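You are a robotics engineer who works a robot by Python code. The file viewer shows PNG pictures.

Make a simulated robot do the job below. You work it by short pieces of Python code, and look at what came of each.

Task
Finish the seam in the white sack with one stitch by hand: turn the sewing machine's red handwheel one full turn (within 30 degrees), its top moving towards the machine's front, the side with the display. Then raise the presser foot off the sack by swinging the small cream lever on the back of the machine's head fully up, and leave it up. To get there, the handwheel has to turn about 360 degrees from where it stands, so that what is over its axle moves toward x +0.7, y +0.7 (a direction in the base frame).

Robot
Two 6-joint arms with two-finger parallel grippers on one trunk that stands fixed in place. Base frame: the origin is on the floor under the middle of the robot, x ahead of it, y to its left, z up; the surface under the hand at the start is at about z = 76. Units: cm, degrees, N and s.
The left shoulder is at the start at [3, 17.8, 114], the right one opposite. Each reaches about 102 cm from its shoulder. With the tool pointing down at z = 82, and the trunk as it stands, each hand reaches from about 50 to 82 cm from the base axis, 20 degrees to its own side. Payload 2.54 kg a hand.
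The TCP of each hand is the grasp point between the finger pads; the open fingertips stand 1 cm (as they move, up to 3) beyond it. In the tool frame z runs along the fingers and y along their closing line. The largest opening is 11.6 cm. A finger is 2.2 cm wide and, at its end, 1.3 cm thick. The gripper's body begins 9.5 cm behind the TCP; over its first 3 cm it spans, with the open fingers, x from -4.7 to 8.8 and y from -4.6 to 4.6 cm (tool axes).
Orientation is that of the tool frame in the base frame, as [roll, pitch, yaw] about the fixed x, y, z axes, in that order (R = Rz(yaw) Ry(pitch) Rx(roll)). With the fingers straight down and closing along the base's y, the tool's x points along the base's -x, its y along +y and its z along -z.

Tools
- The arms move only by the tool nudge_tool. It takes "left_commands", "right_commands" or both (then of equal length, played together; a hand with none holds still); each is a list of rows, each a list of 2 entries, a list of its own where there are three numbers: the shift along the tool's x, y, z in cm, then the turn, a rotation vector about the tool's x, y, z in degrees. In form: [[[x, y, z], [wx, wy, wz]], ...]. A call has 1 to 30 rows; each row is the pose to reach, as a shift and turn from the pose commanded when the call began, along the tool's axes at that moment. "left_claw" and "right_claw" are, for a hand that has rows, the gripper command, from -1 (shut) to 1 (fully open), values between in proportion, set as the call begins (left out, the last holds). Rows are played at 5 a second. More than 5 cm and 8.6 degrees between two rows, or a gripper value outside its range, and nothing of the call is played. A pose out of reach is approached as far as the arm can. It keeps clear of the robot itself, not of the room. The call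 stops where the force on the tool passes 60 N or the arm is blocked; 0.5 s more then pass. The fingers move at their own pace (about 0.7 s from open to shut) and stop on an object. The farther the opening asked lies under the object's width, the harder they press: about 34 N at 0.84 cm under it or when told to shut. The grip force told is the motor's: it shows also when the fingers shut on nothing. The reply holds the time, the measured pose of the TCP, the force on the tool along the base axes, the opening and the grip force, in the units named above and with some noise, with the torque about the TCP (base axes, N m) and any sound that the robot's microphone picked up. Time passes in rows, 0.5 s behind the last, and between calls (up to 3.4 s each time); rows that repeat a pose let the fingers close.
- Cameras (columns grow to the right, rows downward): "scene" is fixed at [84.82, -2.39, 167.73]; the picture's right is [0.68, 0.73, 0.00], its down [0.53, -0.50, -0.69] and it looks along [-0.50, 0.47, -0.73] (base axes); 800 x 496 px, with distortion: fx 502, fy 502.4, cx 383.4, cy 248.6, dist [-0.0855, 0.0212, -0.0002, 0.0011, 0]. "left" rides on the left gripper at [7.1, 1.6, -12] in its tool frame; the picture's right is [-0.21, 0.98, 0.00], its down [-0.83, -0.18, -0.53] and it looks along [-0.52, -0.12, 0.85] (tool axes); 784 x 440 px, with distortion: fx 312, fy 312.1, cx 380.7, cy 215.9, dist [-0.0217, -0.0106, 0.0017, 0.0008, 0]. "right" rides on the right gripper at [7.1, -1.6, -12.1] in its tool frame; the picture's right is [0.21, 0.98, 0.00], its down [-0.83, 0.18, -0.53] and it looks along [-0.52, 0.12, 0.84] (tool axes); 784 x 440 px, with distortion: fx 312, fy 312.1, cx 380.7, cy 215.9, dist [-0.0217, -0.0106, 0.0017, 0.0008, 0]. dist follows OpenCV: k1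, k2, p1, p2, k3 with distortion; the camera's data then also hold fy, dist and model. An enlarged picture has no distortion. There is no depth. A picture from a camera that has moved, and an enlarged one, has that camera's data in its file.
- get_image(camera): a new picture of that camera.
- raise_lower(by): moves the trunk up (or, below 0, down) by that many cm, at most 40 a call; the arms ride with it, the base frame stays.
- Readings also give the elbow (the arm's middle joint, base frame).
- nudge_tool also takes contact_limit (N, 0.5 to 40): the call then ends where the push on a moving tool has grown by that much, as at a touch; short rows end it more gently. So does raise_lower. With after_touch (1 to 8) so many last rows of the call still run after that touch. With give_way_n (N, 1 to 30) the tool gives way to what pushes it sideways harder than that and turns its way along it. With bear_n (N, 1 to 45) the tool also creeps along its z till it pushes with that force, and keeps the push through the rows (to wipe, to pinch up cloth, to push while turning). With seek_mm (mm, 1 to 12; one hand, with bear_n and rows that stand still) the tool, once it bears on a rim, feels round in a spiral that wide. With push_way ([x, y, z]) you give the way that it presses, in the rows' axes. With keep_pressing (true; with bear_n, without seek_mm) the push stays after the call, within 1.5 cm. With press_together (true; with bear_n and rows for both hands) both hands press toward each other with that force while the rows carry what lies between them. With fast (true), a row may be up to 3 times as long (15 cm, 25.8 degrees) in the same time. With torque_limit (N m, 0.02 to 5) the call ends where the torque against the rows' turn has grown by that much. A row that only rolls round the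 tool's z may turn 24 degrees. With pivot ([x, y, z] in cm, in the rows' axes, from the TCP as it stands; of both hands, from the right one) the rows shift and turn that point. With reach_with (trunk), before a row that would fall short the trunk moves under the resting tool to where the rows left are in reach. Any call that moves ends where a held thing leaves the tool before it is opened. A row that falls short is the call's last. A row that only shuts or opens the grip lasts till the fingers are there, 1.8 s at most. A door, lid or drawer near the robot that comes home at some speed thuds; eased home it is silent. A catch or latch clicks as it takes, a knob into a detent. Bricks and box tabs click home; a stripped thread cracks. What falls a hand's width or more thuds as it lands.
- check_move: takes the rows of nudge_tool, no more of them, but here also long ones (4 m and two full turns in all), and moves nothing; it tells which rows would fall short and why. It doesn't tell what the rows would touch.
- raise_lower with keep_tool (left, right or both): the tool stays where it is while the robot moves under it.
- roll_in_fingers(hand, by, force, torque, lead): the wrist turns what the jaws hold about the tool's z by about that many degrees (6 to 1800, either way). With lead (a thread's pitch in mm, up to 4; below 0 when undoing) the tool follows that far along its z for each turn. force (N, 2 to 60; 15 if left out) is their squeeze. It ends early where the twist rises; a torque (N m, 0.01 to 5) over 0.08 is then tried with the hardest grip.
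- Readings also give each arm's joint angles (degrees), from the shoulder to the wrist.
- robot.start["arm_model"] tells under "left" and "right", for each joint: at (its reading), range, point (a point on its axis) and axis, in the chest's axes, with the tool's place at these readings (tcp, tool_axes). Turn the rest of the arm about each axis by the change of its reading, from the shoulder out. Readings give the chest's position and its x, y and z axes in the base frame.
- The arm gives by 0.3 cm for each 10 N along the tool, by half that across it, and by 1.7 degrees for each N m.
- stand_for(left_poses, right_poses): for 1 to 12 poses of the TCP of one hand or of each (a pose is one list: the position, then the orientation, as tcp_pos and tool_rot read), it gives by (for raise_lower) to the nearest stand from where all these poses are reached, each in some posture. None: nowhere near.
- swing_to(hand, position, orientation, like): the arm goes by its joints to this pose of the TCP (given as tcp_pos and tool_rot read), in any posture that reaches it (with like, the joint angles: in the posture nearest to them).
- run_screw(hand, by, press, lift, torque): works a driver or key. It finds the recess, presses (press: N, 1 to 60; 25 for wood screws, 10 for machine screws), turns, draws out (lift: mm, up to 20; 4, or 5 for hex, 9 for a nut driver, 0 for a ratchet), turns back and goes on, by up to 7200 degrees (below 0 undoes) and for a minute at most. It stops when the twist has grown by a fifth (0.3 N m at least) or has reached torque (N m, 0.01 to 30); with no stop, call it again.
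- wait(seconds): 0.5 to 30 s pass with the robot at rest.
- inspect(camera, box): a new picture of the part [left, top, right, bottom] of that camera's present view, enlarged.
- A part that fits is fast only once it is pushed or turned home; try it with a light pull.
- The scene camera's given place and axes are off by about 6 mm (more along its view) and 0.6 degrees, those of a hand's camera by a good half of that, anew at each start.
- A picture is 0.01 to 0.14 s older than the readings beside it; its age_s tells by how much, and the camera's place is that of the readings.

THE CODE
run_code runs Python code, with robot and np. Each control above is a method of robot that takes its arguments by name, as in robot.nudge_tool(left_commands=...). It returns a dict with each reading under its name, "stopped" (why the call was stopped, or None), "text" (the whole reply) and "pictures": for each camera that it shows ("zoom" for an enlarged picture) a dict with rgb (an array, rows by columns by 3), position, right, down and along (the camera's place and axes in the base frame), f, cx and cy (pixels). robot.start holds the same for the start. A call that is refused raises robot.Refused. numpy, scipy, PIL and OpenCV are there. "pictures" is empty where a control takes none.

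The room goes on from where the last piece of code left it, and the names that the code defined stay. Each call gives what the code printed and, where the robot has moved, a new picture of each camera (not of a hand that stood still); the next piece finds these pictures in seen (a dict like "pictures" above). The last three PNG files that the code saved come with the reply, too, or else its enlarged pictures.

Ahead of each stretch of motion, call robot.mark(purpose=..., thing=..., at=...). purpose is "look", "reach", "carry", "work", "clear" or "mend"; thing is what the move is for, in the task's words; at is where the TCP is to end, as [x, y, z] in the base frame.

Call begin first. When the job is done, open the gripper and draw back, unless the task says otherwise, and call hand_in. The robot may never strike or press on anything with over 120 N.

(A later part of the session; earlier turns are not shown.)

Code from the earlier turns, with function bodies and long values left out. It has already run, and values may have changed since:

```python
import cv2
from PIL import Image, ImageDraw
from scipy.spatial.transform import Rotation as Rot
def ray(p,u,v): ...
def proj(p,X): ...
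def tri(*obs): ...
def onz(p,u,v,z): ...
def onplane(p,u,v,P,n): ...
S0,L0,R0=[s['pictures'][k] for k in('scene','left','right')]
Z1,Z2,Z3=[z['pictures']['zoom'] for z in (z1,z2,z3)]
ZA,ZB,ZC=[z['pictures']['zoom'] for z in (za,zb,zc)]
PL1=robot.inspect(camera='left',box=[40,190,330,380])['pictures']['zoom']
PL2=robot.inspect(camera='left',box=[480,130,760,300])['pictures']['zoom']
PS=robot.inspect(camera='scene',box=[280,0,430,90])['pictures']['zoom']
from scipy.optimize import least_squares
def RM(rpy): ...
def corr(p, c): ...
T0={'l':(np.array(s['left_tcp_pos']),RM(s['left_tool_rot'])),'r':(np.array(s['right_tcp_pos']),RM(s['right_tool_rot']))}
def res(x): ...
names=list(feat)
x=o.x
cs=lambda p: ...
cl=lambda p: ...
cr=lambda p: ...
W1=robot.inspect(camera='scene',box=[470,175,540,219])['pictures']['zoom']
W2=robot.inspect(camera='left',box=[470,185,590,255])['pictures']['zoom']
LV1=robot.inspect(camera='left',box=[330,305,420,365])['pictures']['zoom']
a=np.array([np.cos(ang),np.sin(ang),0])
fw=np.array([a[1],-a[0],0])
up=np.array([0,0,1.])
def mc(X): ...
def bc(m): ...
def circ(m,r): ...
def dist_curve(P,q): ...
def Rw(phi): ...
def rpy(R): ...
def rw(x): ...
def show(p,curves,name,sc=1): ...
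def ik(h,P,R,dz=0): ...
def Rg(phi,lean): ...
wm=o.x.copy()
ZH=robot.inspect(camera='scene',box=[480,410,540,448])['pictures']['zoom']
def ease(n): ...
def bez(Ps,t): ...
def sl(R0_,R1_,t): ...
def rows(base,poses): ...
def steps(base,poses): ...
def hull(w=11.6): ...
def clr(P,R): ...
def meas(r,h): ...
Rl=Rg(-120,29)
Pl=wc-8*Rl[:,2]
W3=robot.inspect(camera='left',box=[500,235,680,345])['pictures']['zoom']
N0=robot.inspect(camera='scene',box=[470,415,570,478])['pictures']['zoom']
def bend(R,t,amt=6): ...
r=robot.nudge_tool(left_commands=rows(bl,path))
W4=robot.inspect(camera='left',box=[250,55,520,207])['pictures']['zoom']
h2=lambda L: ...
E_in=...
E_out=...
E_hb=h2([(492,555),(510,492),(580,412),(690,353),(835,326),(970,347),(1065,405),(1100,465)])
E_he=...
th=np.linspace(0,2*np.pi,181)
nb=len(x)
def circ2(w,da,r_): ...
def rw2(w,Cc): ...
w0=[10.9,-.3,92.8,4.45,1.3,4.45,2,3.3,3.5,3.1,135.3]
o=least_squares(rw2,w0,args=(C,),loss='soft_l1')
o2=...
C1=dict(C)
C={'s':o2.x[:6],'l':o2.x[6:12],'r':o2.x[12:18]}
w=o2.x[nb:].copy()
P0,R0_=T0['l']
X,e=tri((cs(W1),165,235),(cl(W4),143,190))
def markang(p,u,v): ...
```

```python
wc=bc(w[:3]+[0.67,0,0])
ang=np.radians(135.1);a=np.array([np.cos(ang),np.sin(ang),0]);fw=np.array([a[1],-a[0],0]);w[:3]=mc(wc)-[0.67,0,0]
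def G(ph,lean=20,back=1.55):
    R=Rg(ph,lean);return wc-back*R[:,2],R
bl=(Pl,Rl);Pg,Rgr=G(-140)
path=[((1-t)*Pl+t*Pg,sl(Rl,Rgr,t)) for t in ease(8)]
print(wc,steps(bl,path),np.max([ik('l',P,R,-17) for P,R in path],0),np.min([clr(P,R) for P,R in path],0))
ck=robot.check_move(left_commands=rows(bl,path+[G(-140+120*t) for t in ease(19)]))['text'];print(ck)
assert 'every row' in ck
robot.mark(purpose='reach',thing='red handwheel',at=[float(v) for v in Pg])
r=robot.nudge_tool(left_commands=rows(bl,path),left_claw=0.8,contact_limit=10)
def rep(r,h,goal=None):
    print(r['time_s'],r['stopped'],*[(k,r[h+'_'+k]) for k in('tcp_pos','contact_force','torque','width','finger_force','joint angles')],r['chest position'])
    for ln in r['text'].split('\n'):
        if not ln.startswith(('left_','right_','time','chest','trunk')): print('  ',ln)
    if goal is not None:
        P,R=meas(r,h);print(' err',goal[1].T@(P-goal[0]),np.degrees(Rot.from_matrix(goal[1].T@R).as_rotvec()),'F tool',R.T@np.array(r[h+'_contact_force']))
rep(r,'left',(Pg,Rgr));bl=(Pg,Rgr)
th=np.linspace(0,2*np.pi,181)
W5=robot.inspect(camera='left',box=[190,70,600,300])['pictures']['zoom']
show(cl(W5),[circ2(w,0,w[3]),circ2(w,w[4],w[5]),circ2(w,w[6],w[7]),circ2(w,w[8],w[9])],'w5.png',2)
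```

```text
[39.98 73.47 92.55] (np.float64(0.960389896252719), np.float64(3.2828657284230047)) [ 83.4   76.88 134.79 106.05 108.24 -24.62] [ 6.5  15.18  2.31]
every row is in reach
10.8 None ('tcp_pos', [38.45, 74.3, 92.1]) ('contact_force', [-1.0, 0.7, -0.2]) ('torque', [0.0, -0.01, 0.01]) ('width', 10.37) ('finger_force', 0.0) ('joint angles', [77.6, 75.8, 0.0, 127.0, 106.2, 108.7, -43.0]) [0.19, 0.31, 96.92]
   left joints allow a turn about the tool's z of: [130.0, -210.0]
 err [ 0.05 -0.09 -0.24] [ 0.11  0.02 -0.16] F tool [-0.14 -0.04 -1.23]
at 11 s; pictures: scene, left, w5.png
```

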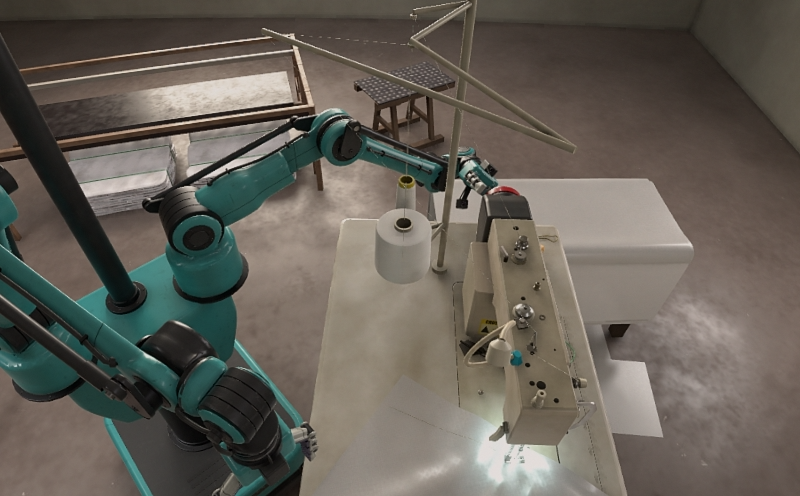

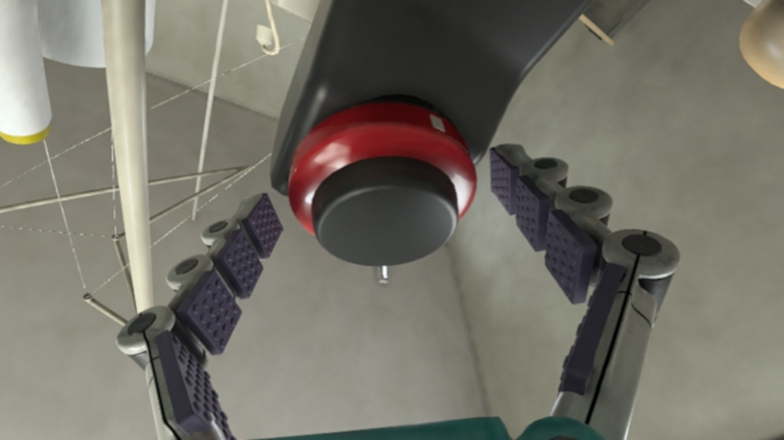

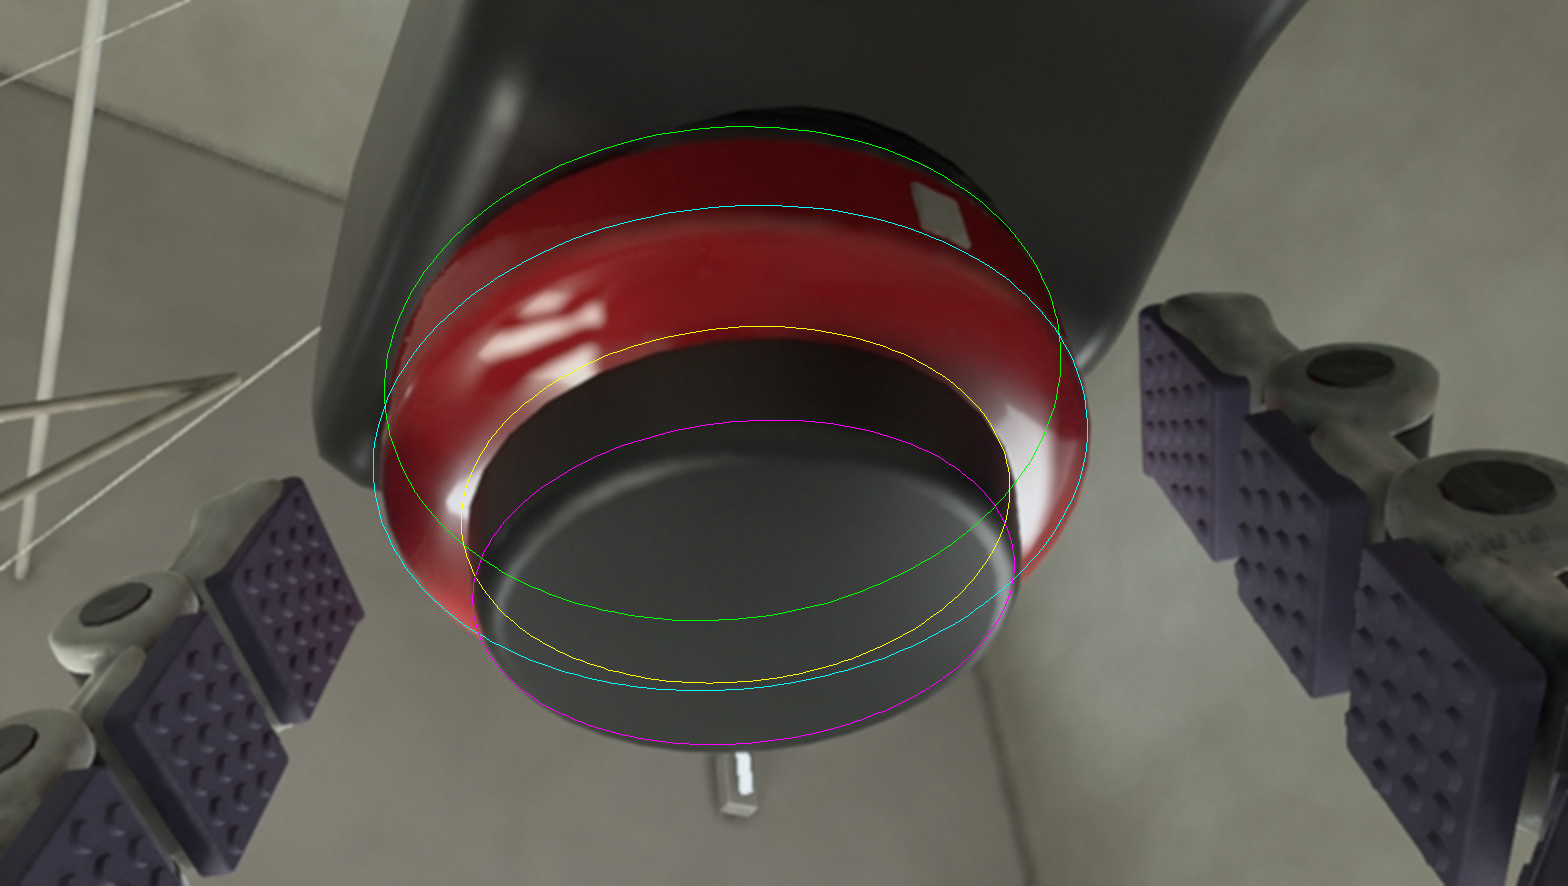

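```python
h5=lambda L:[((u+.5)/2-.5,(v+.5)/2-.5) for u,v in L]
E5=[h5([(425,283),(490,215),(580,168),(670,143),(760,137),(850,148),(930,175),(1000,225),(1045,295)]),h5([(383,490),(405,560),(470,630),(1027,577),(1075,505),(1089,430)]),h5([(470,510),(485,468),(540,405),(670,348),(770,338),(860,349),(950,388),(1005,460)]),h5([(478,630),(530,700),(620,740),(720,751),(830,738),(920,701),(985,647),(1018,585)])]
def rfit(m):
    ww=w.copy();ww[:3]=m;out=[]
    for E,c in zip(E5,(circ2(ww,0,w[3]),circ2(ww,w[4],w[5]),circ2(ww,w[6],w[7]),circ2(ww,w[8],w[9]))):
        Pp=proj(cl(W5),c);out+=[dist_curve(Pp,np.array(q)) for q in E]
    return out
o=least_squares(rfit,w[:3],loss='soft_l1');print(w[:3],o.x,np.abs(o.fun).max())
# tool pose that belongs to a picture
Acam=np.stack([L0['right'],L0['down'],L0['along']],1);camL=(T0['l'][1].T@(L0['position']-T0['l'][0]),T0['l'][1].T@Acam);print(camL[0])
def toolof(p,cam):
    R=np.stack([p['right'],p['down'],p['along']],1)@cam[1].T;return p['position']-R@cam[0],R
Pt,Rt=toolof(W5,camL);print(Pt,Pg,'wheel mid in tool',Rt.T@(bc(o.x+[.67,0,0])-Pt))
for u,v,sy in[(300,478,-1),(364,615,-1),(1142,312,1),(1144,470,1)]:
    print(Rt.T@(onplane(cl(W5),u/2,v/2,Pt+Rt@[0,sy*5.2,0],Rt[:,1])-Pt))
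w_old=w.copy();w[:3]=o.x;print(markang(cl(W5),470,107));w=w_old.copy()
ps=[robot.get_image(camera='left')['pictures']['left'] for i in range(5)]
print([Rgr.T@(toolof(p,camL)[0]-Pg) for p in ps])
W6=robot.inspect(camera='scene',box=[440,145,560,220])['pictures']['zoom']
Image.fromarray(W6['rgb']).save('w6.png')
```

```text
[10.8  -0.17 92.55] [10.84 -0.09 92.6 ] 2.239097452759011
[  7.01   1.47 -11.99]
[38.3  74.33 92.02] [38.7  74.26 92.14] wheel mid in tool [-0.22  0.13  1.94]
[ 1.03 -5.2   1.63]
[-1.13 -5.2   1.64]
[1.07 5.2  1.45]
[-1.08  5.2   1.55]
(np.float64(179.78325755000856), np.float64(0.727358951143735), np.True_)
[array([ 0.11, -0.11, -0.4 ]), array([ 0.11, -0.11, -0.4 ]), array([ 0.11, -0.11, -0.4 ]), array([ 0.11, -0.11, -0.4 ]), array([ 0.11, -0.11, -0.4 ])]
at 11 s; pictures: w6.png
```

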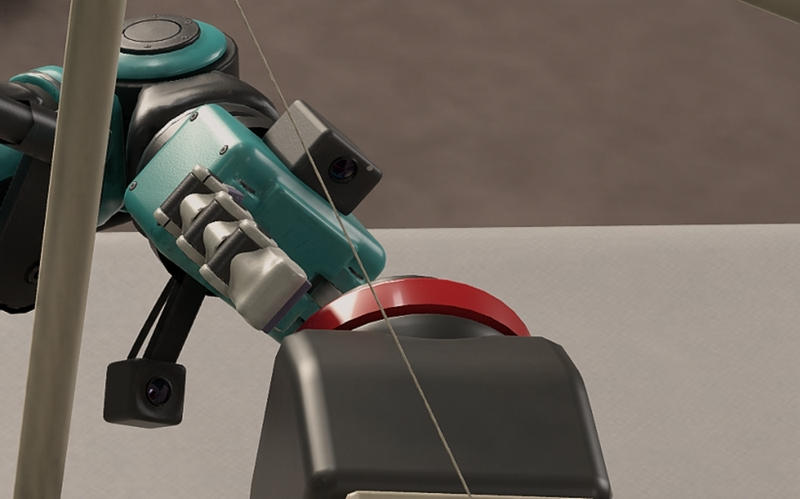

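```python
w[:3]=o.x;wc=bc(w[:3]+[.67,0,0])
bl=(Pt,Rgr);g0=G(-140)
robot.mark(purpose='reach',thing='red handwheel',at=[float(v) for v in g0[0]])
GR=2*8.05/11.6-1
r=robot.nudge_tool(left_commands=rows(bl,[g0,g0]),left_claw=GR);rep(r,'left',g0);bl=g0
W7=robot.inspect(camera='left',box=[190,70,600,300])['pictures']['zoom']
Pt,Rt=toolof(W7,camL);print(Rt.T@(wc-Pt))
show(cl(W7),[circ2(w,0,w[3]),circ2(w,w[4],w[5]),circ2(w,w[6],w[7]),circ2(w,w[8],w[9])],'w5.png',2)
```

```text
11.9 None ('tcp_pos', [38.67, 74.33, 92.03]) ('contact_force', [-7.8, 2.4, -4.3]) ('torque', [-0.07, -0.08, -0.43]) ('width', 8.84) ('finger_force', 33.4) ('joint angles', [77.4, 75.6, 0.0, 126.7, 105.6, 108.6, -43.4]) [0.14, 0.3, 96.93]
   left joints allow a turn about the tool's z of: [120.0, -210.0]
 err [ 0.14  0.07 -0.08] [-0.35  0.23 -0.03] F tool [ 2.96 -0.1  -8.74]
[-0.15 -0.04  1.74]
at 12 s; pictures: scene, left, w5.png
```

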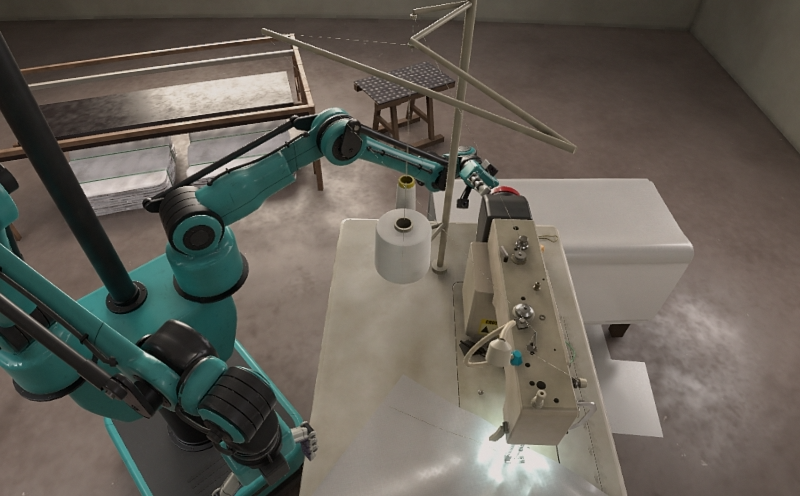

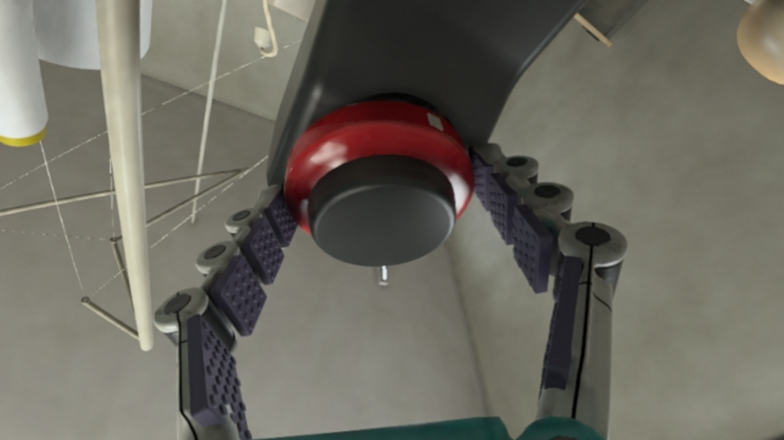

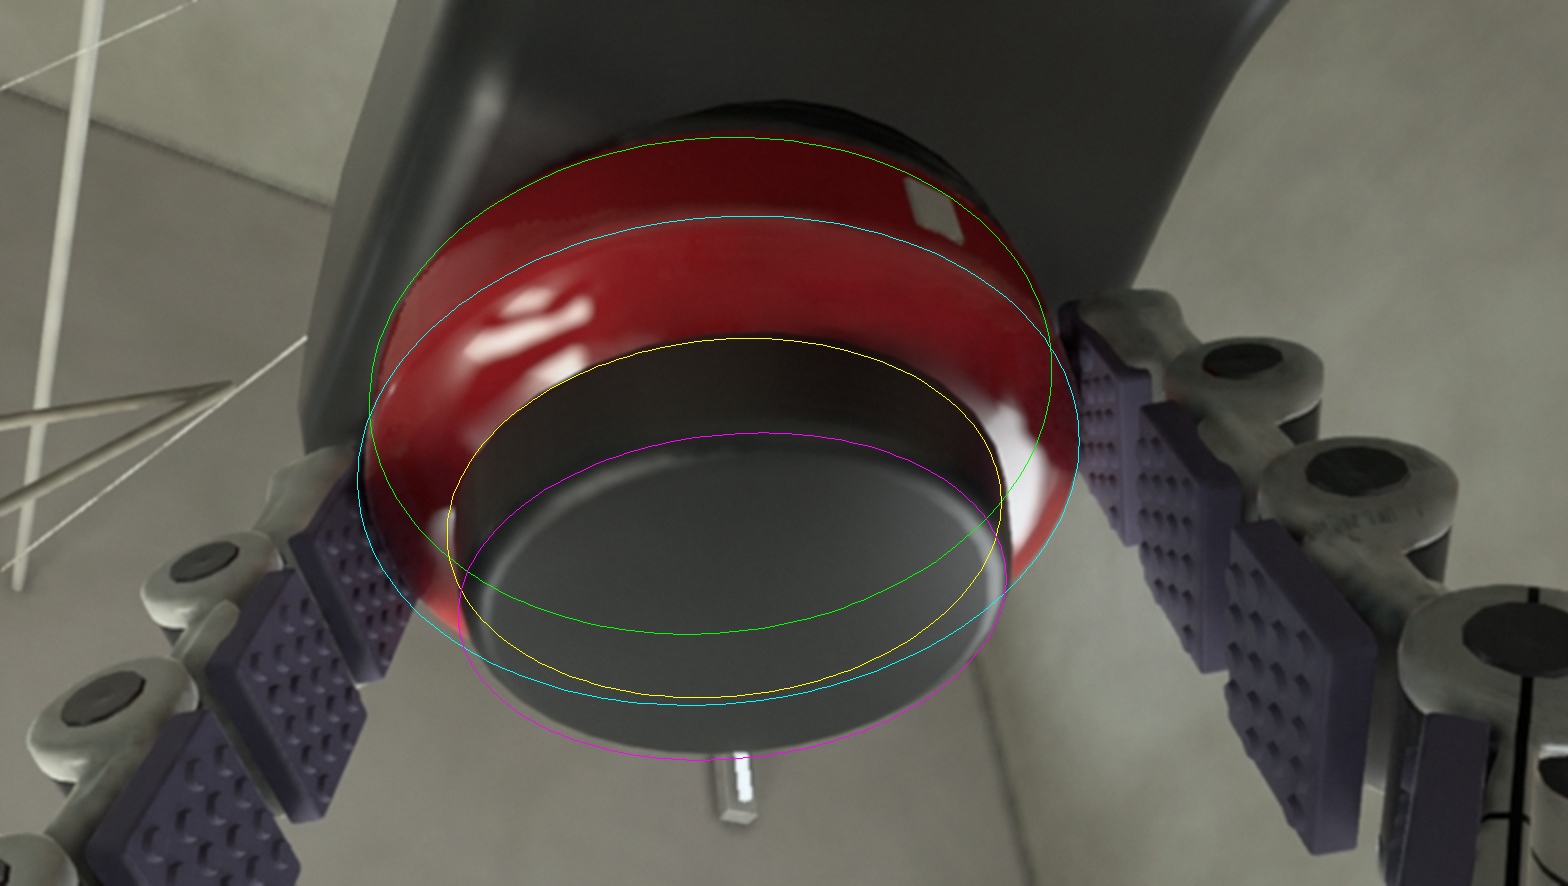

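```python
W8=robot.inspect(camera='scene',box=[460,168,540,218])['pictures']['zoom']
W9=robot.inspect(camera='left',box=[220,150,350,250])['pictures']['zoom']
W10=robot.inspect(camera='left',box=[420,110,550,210])['pictures']['zoom']
```

```text
at 12 s; pictures: 067_zoom.png, 068_zoom.png, 069_zoom.png
```

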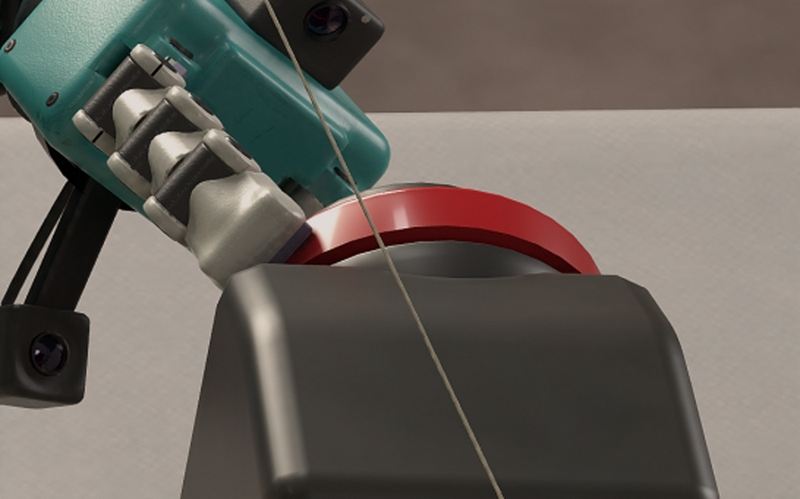

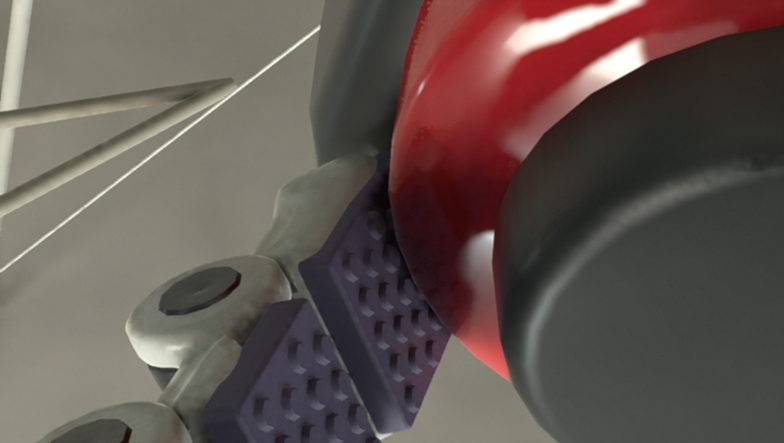

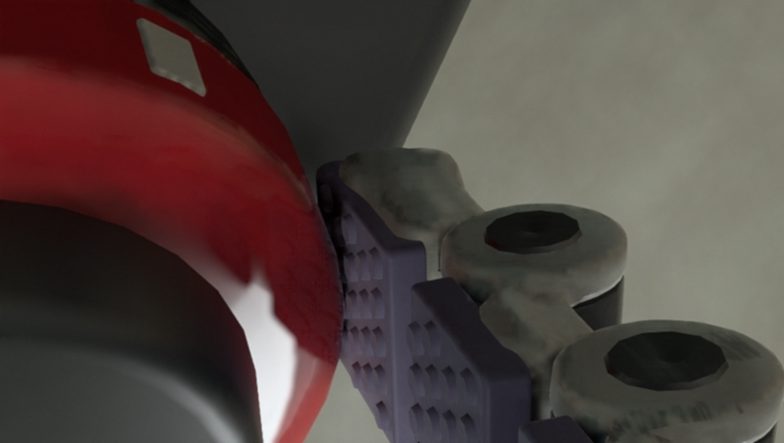

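```python
path=[G(-140+120*t,back=1.75) for t in ease(18)]
print(steps(bl,path))
# check of the sense: a point over the axle
dR=path[3][1]@bl[1].T;print('top moves',dR@up-up)
assert (dR@up-up)@np.array([.7,.7,0])>0
robot.mark(purpose='work',thing='red handwheel',at=[float(v) for v in path[-1][0]])
r=robot.nudge_tool(left_commands=rows(bl,path),torque_limit=1.8);rep(r,'left',path[-1]);bl=path[-1]
W11=robot.inspect(camera='left',box=[190,70,600,300])['pictures']['zoom']
Pt,Rt=toolof(W11,camL);print(Rt.T@(wc-Pt))
show(cl(W11),[circ2(w,0,w[3]),circ2(w,w[4],w[5]),circ2(w,w[6],w[7]),circ2(w,w[8],w[9])],'w5.png',2)
N1=robot.inspect(camera='scene',box=[470,415,570,478])['pictures']['zoom'];Image.fromarray(N1['rgb']).save('n1.png')
```

```text
(np.float64(0.200379082186306), np.float64(8.120300751879721))
top moves [ 0.23  0.24 -0.06]
16.0 None ('tcp_pos', [38.67, 74.55, 93.42]) ('contact_force', [-4.2, 0.9, 2.8]) ('torque', [0.12, 0.06, -0.33]) ('width', 8.84) ('finger_force', 33.3) ('joint angles', [76.2, 64.5, 0.0, 108.7, 69.4, 112.8, 60.1]) [0.25, 0.26, 96.89]
   left joints allow a turn about the tool's z of: [230.0, -110.0]
 err [ 0.24 -0.06 -0.08] [-0.4  -0.11  0.45] F tool [ 1.99  1.25 -4.56]
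[-0.27 -0.01  1.83]
at 16 s; pictures: scene, left, w5.png, n1.png
```

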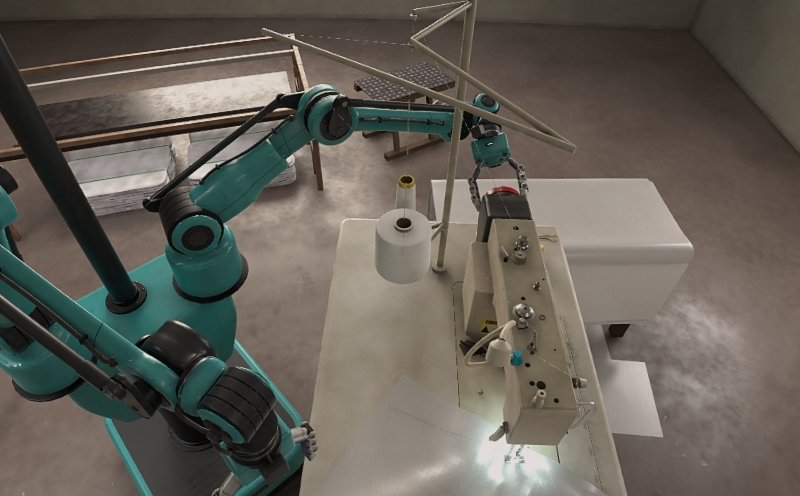

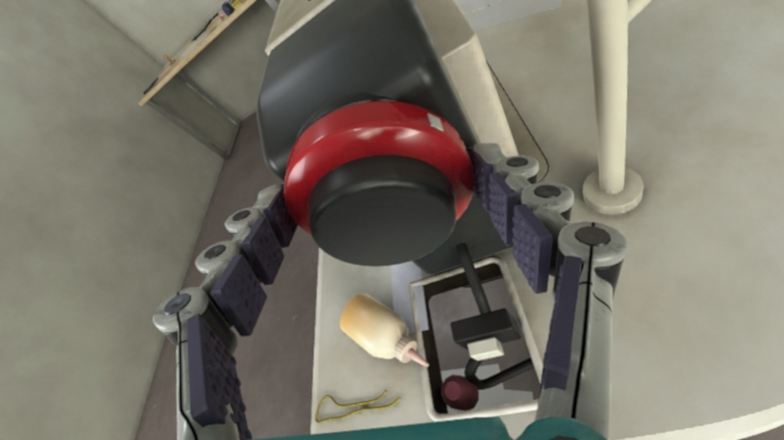

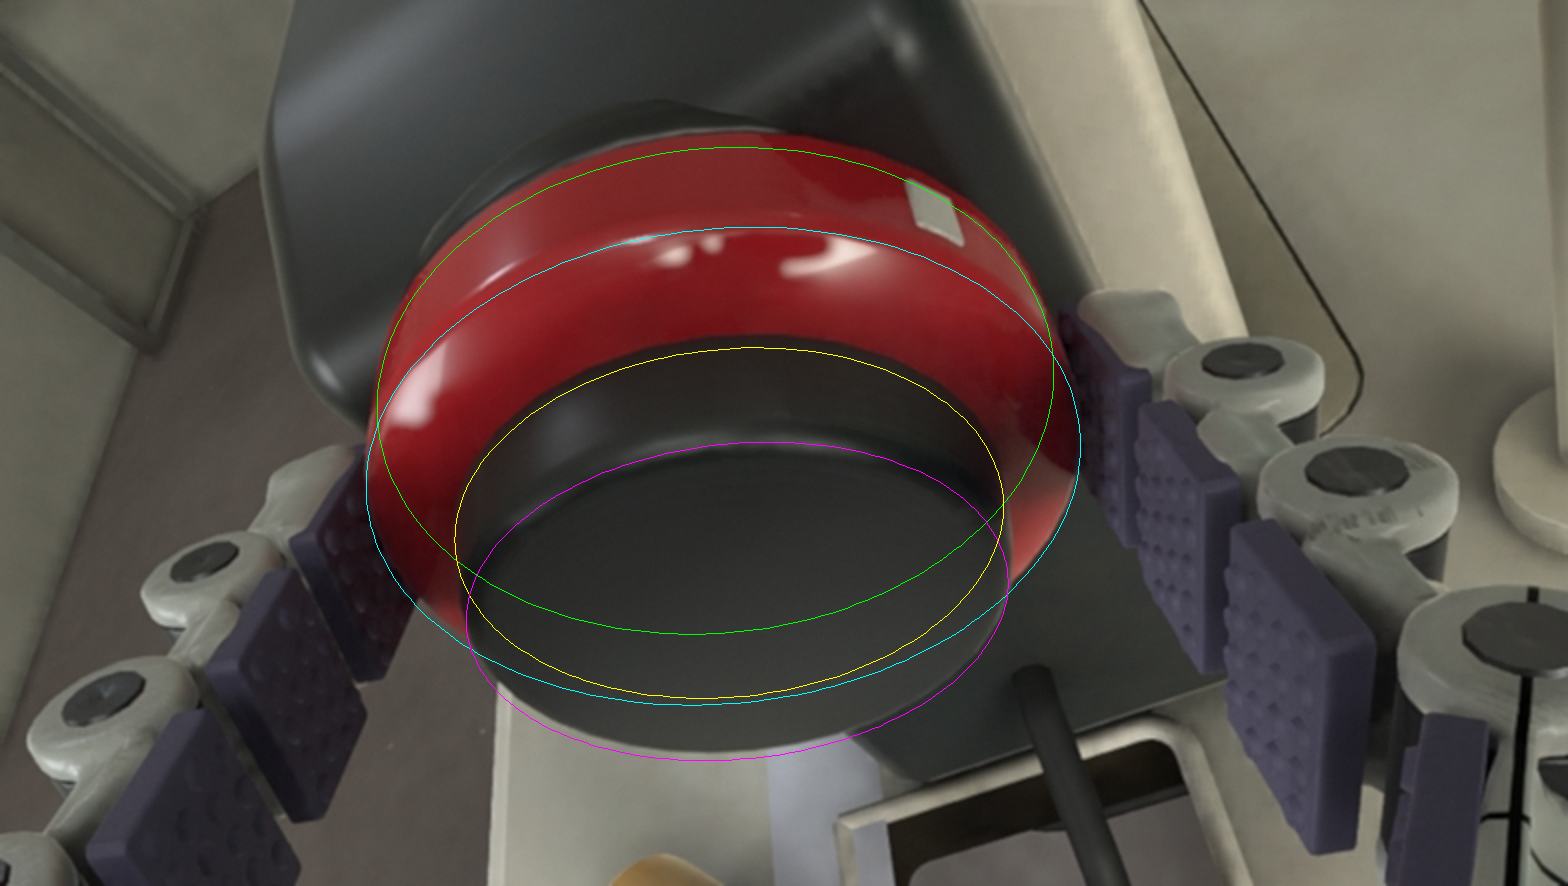

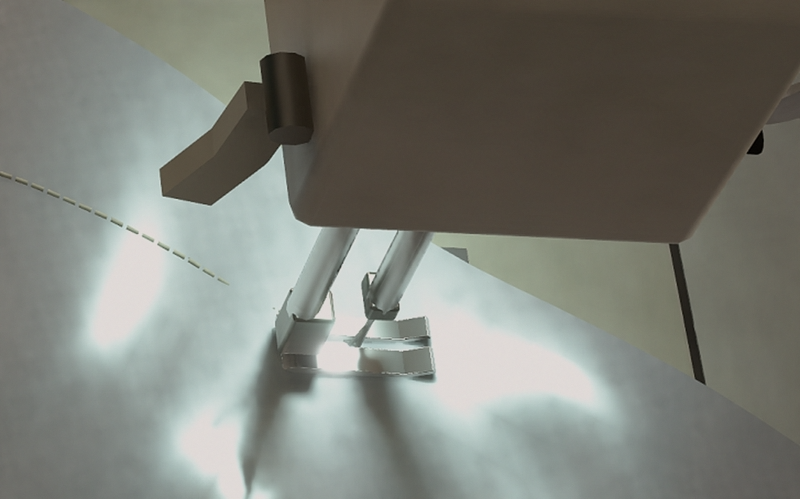

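```python
print('mark',markang(cl(W11),467.5,106))
OP=2*10.3/11.6-1
path=[bl,bl]+[G(-20-120*t,back=1.75) for t in ease(18)]
robot.mark(purpose='reach',thing='red handwheel',at=[float(v) for v in path[-1][0]])
r=robot.nudge_tool(left_commands=rows(bl,path),left_claw=OP);rep(r,'left',path[-1]);bl=path[-1]
W12=robot.inspect(camera='left',box=[190,70,600,300])['pictures']['zoom']
Pt,Rt=toolof(W12,camL);print(Rt.T@(wc-Pt))
show(cl(W12),[circ2(w,0,w[3]),circ2(w,w[4],w[5]),circ2(w,w[6],w[7]),circ2(w,w[8],w[9])],'w5.png',2)
N2=robot.inspect(camera='scene',box=[470,415,570,478])['pictures']['zoom'];Image.fromarray(N2['rgb']).save('n1.png')
```

```text
mark (np.float64(-62.64065120535174), np.float64(0.42497748428794324), np.True_)
21.9 None ('tcp_pos', [38.8, 74.42, 92.33]) ('contact_force', [0.5, -0.5, 0.7]) ('torque', [0.01, -0.01, 0.0]) ('width', 10.28) ('finger_force', 0.1) ('joint angles', [77.3, 75.6, 0.0, 126.5, 105.8, 108.3, -43.2]) [0.26, 0.31, 96.94]
   left joints allow a turn about the tool's z of: [120.0, -210.0]
 err [-0.16 -0.01  0.26] [-0.19  0.06 -0.07] F tool [-0.26 -0.45  0.85]
[ 0.05 -0.02  1.56]
at 22 s; pictures: scene, left, w5.png, n1.png
```

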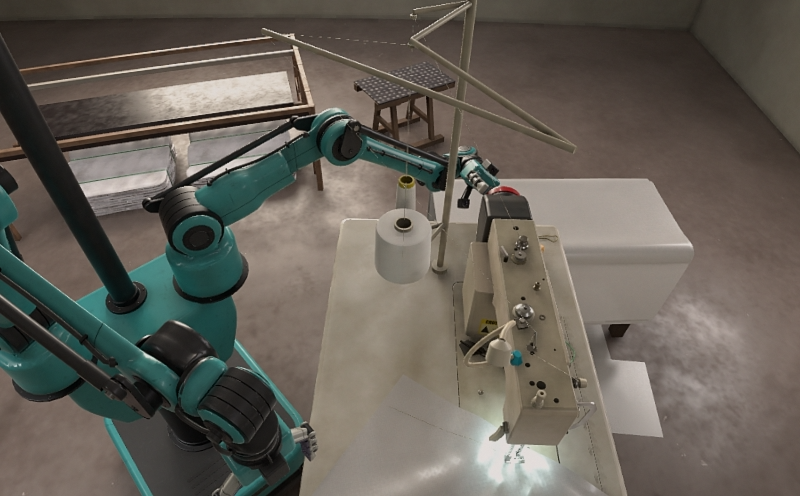

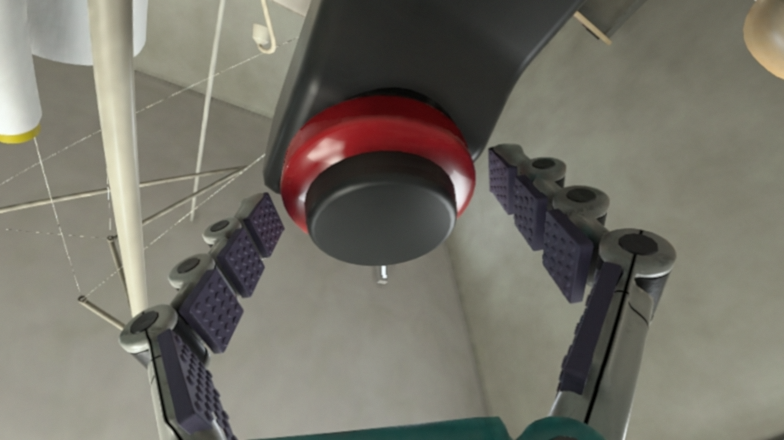

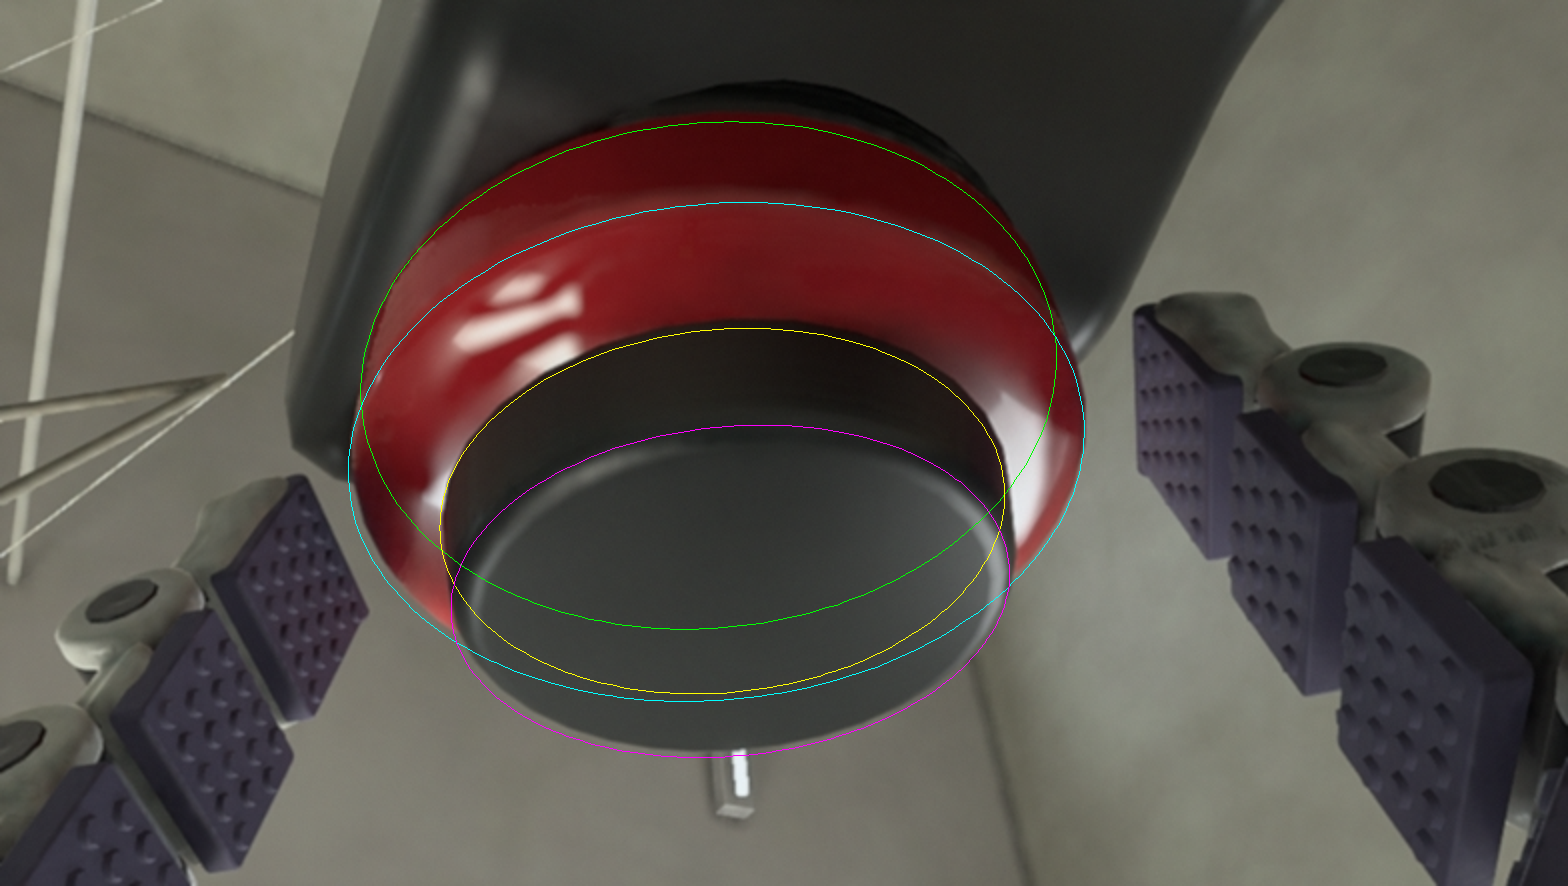

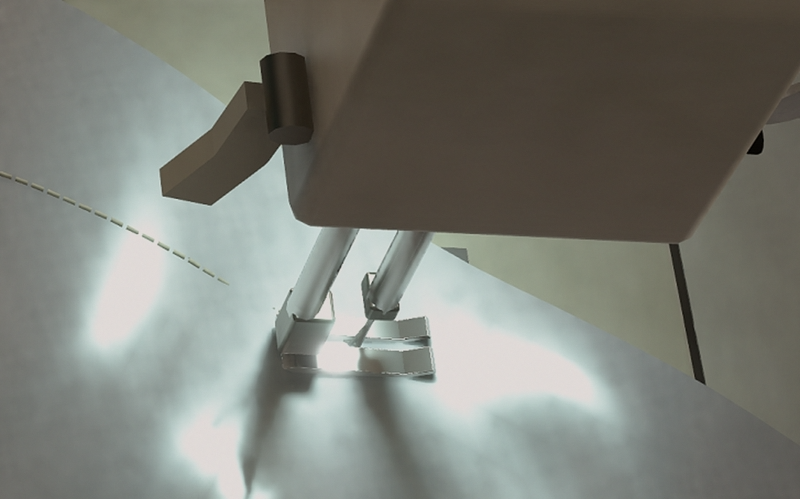

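```python
def G2(ph,off):
    R=Rg(ph,20);return wc-R@np.array(off),R
off=[0.05,0,1.6];bl=G2(-140,off)
path=[G2(-140+120*t,off) for t in ease(18)]
robot.mark(purpose='work',thing='red handwheel',at=[float(v) for v in path[-1][0]])
r=robot.nudge_tool(left_commands=rows(bl,[bl]),left_claw=GR);rep(r,'left',bl)
assert 8.5<r['left_width']<9.1 and r['left_finger_force']>20 and np.linalg.norm(r['left_contact_force'])<18
r=robot.nudge_tool(left_commands=rows(bl,path),torque_limit=1.8);rep(r,'left',path[-1]);bl=path[-1]
N3=robot.inspect(camera='scene',box=[470,415,570,478])['pictures']['zoom']
print(toolof(robot.get_image(camera='left')['pictures']['left'],camL)[0]-bl[0])
```

```text
22.9 None ('tcp_pos', [38.78, 74.41, 92.29]) ('contact_force', [0.3, -1.3, 0.0]) ('torque', [-0.07, -0.05, -0.04]) ('width', 8.79) ('finger_force', 29.9) ('joint angles', [77.3, 75.6, 0.0, 126.5, 105.8, 108.3, -43.5]) [0.27, 0.32, 96.94]
   left joints allow a turn about the tool's z of: [120.0, -210.0]
 err [-0.07  0.    0.09] [-0.16  0.03  0.05] F tool [ 0.81 -0.55  0.91]
26.9 None ('tcp_pos', [38.87, 74.49, 93.14]) ('contact_force', [2.2, 4.0, -0.6]) ('torque', [0.14, 0.04, -0.34]) ('width', 8.79) ('finger_force', 30.3) ('joint angles', [76.2, 64.5, 0.0, 109.0, 69.3, 112.7, 60.0]) [0.29, 0.35, 96.94]
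   left joints allow a turn about the tool's z of: [230.0, -110.0]
 err [ 0.07 -0.05  0.04] [-0.34 -0.15  0.28] F tool [-2.39 -3.9  -0.5 ]
[ 0.09 -0.03  0.06]
at 27 s; pictures: scene, left, 080_zoom.png
```

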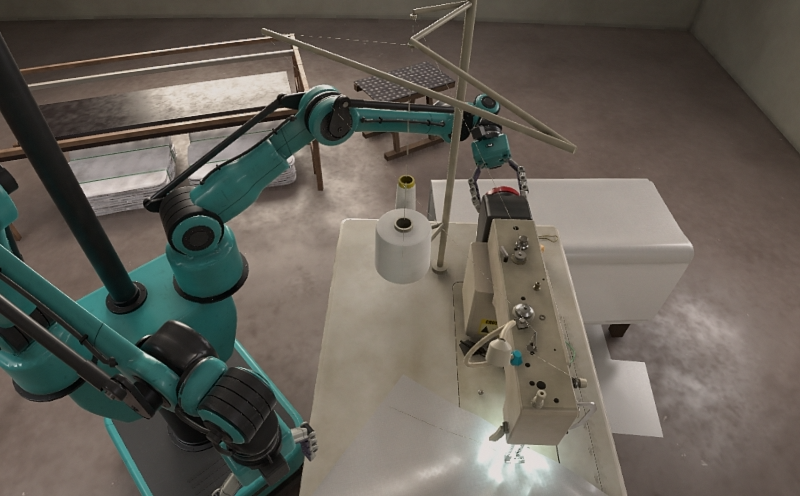

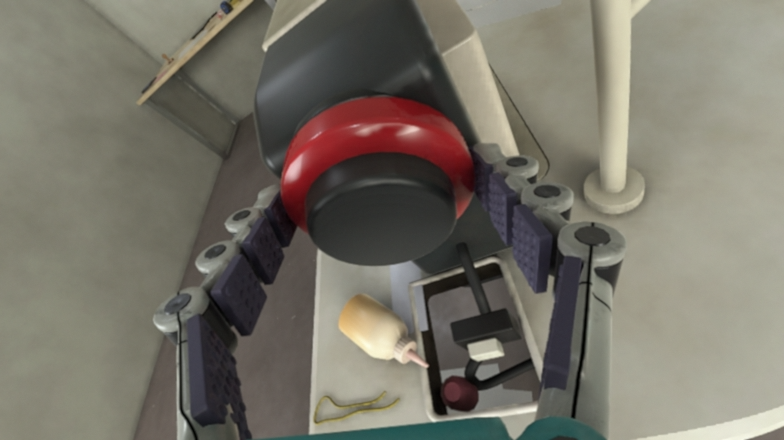

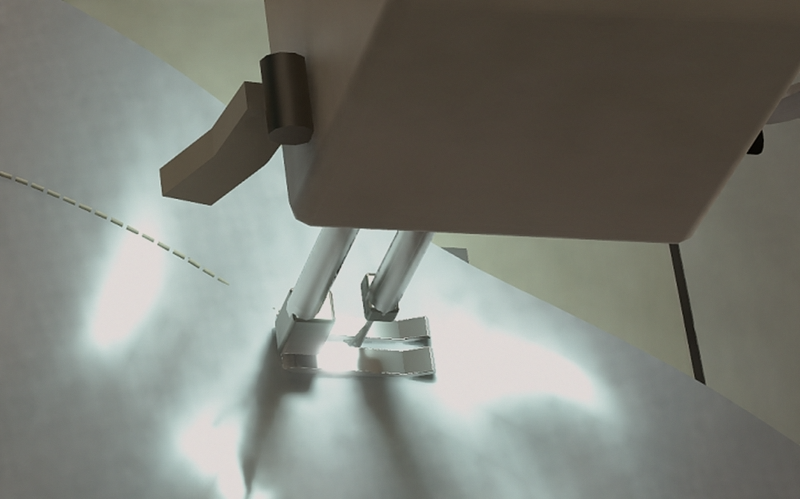

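```python
W13=robot.inspect(camera='scene',box=[470,170,545,217])['pictures']['zoom']
path=[bl,bl]+[G2(-20-121*t,off) for t in ease(18)]
robot.mark(purpose='reach',thing='red handwheel',at=[float(v) for v in path[-1][0]])
r=robot.nudge_tool(left_commands=rows(bl,path),left_claw=OP);rep(r,'left',path[-1]);bl=path[-1]
assert r['stopped'] is None and np.linalg.norm(meas(r,'left')[0]-bl[0])<0.5
path=[G2(-141+121*t,off) for t in ease(18)]
robot.mark(purpose='work',thing='red handwheel',at=[float(v) for v in path[-1][0]])
r=robot.nudge_tool(left_commands=rows(bl,[bl]),left_claw=GR);rep(r,'left',bl)
assert 8.5<r['left_width']<9.1 and r['left_finger_force']>20 and np.linalg.norm(r['left_contact_force'])<18
r=robot.nudge_tool(left_commands=rows(bl,path),torque_limit=1.8);rep(r,'left',path[-1]);bl=path[-1]
N4=robot.inspect(camera='scene',box=[470,415,570,478])['pictures']['zoom']
```

```text
31.6 None ('tcp_pos', [38.85, 74.4, 92.39]) ('contact_force', [0.3, -0.7, 0.5]) ('torque', [-0.01, -0.01, 0.0]) ('width', 10.28) ('finger_force', 0.1) ('joint angles', [77.2, 75.9, 0.0, 126.5, 106.3, 108.4, -44.2]) [0.26, 0.32, 96.94]
   left joints allow a turn about the tool's z of: [120.0, -210.0]
 err [-0.15 -0.03  0.18] [ 0.02 -0.17  0.06] F tool [ 0.05 -0.54  0.74]
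32.7 None ('tcp_pos', [38.84, 74.43, 92.39]) ('contact_force', [-1.7, -1.4, 0.6]) ('torque', [0.25, 0.26, 0.43]) ('width', 8.89) ('finger_force', 33.6) ('joint angles', [77.2, 76.0, 0.0, 126.4, 106.3, 108.4, -44.1]) [0.25, 0.29, 96.94]
   left joints allow a turn about the tool's z of: [120.0, -210.0]
 err [-0.16 -0.02  0.15] [-0.01 -0.1   0.03] F tool [ 0.78 -2.08 -0.52]
36.7 None ('tcp_pos', [39.0, 74.5, 93.13]) ('contact_force', [-0.6, -0.8, 1.0]) ('torque', [0.08, -0.02, 0.01]) ('width', 8.89) ('finger_force', 32.9) ('joint angles', [76.1, 64.8, 0.0, 109.1, 69.5, 112.7, 60.2]) [0.26, 0.29, 96.94]
   left joints allow a turn about the tool's z of: [230.0, -110.0]
 err [ 0.06 -0.14  0.14] [-0.13 -0.05  0.24] F tool [ 1.25  0.58 -0.31]
at 37 s; pictures: scene, 083_zoom.png, 087_zoom.png
```

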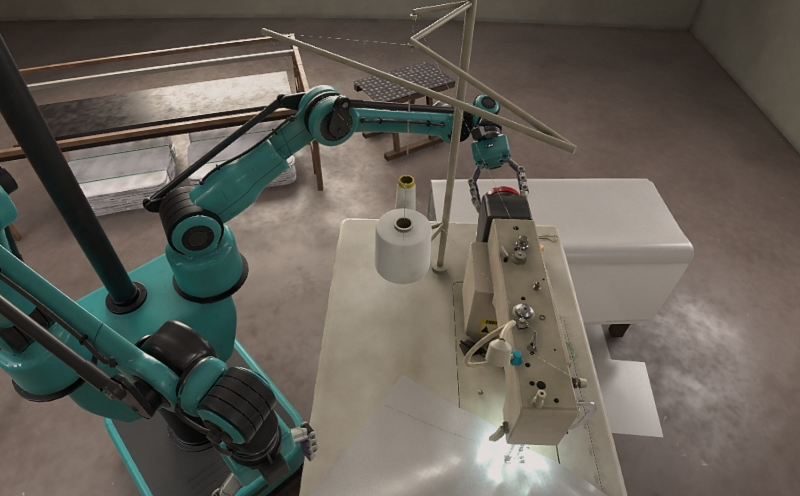

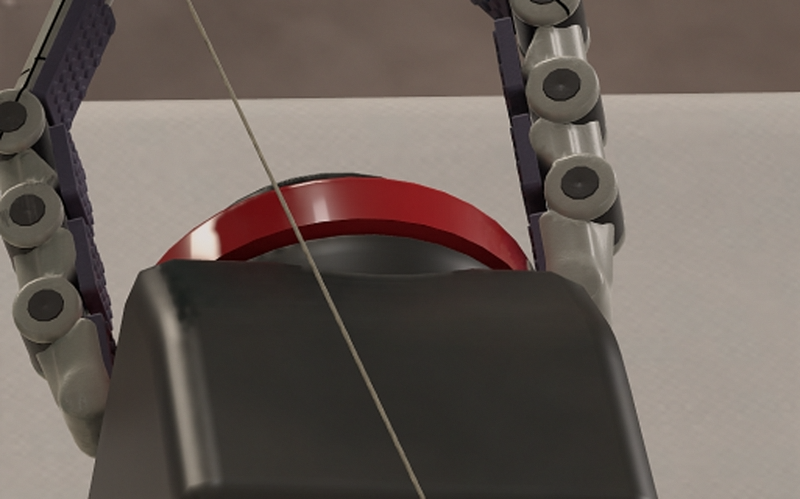

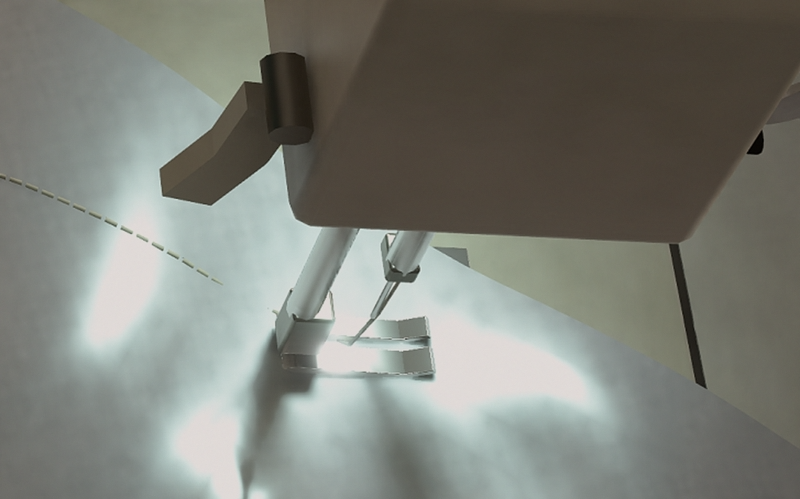

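```python
print('mark edge at 240',markang(cs(W13),526,263))
def gray(p): return cv2.cvtColor(p['rgb'],cv2.COLOR_RGB2GRAY).astype(np.float32)
tm=gray(N0)[250:290,378:425]
for n,p in(('120',N1),('240',N3),('360',N4)):
    m=cv2.matchTemplate(gray(p)[230:340,340:440],tm,cv2.TM_CCOEFF_NORMED);i,j=np.unravel_index(m.argmax(),m.shape)
    print(n,i-20+.5*(m[i-1,j]-m[i+1,j])/(m[i-1,j]-2*m[i,j]+m[i+1,j]),j-38,m.max())
LP={}
for n,q1,q2 in[('tip o+',(133,347),(209,194)),('tip o-',(137,391),(202,203)),('knee o+',(220,278),(224,262)),('top o+',(275,199),(227,328)),('top o-',(280,245),(219,336)),('hub+',(339,166),(256,328))]:
    X,e=tri((cs(ZH),*q1),(cl(LV1),*q2));LP[n]=X;print(n,X,mc(X),e)
for n,q in[('tip i-',(219,407)),('knee i-',(312,338)),('knee o-',(226,323))]:
    X=onplane(cs(ZH),*q,LP['tip o-'],a);LP[n]=X;print(n,mc(X))
print('hub-',mc(onz(cs(ZH),351,289,LP['hub+'][2])))
zt=o2.x[25:nb].reshape(-1,3)[names.index('hole1')][2]
c3=onz(cs(Z2),357,163,zt);print('top corner',mc(c3),'bottom corner',mc(onplane(cs(ZH),368,432,c3-0.3*a,a)))
print('lamp',mc(tri((cs(ZB),338,393),(cl(ZA),270,262))[0]))
RZ=robot.inspect(camera='right',box=[560,310,784,440])['pictures']['zoom']
SZ=robot.inspect(camera='scene',box=[420,300,620,470])['pictures']['zoom']
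```

```text
mark edge at 240 (np.float64(50.637967125080706), np.float64(0.5088431230001049), np.True_)
120 37.87642101943493 -20 0.7751541
240 39.134759575128555 -21 0.75666046
360 0.03738992288708687 0 0.9987997
tip o+ [71.27 33.36 85.14] [-39.01  -6.5   85.14] [0.01, 0.01]
tip o- [71.69 32.97 85.11] [-39.59  -6.48  85.11] [0.04, 0.04]
knee o+ [71.83 33.9  87.48] [-39.03  -5.72  87.48] [0.03, 0.03]
top o+ [72.03 34.14 89.86] [-39.    -5.41  89.86] [0.03, 0.03]
top o- [72.45 33.74 89.8 ] [-39.58  -5.4   89.8 ] [0.04, 0.04]
hub+ [72.29 35.07 89.83] [-38.53  -4.57  89.83] [0.0, 0.0]
tip i- [-39.59  -5.36  84.69]
knee i- [-39.59  -4.54  87.02]
knee o- [-39.59  -5.71  87.36]
hub- [-40.13  -4.61  89.83]
top corner [-39.93  -3.88  98.47] bottom corner [-40.23  -3.65  85.67]
lamp [-31.89  -3.8   98.77]
at 37 s; pictures: 089_zoom.png, 090_zoom.png
```

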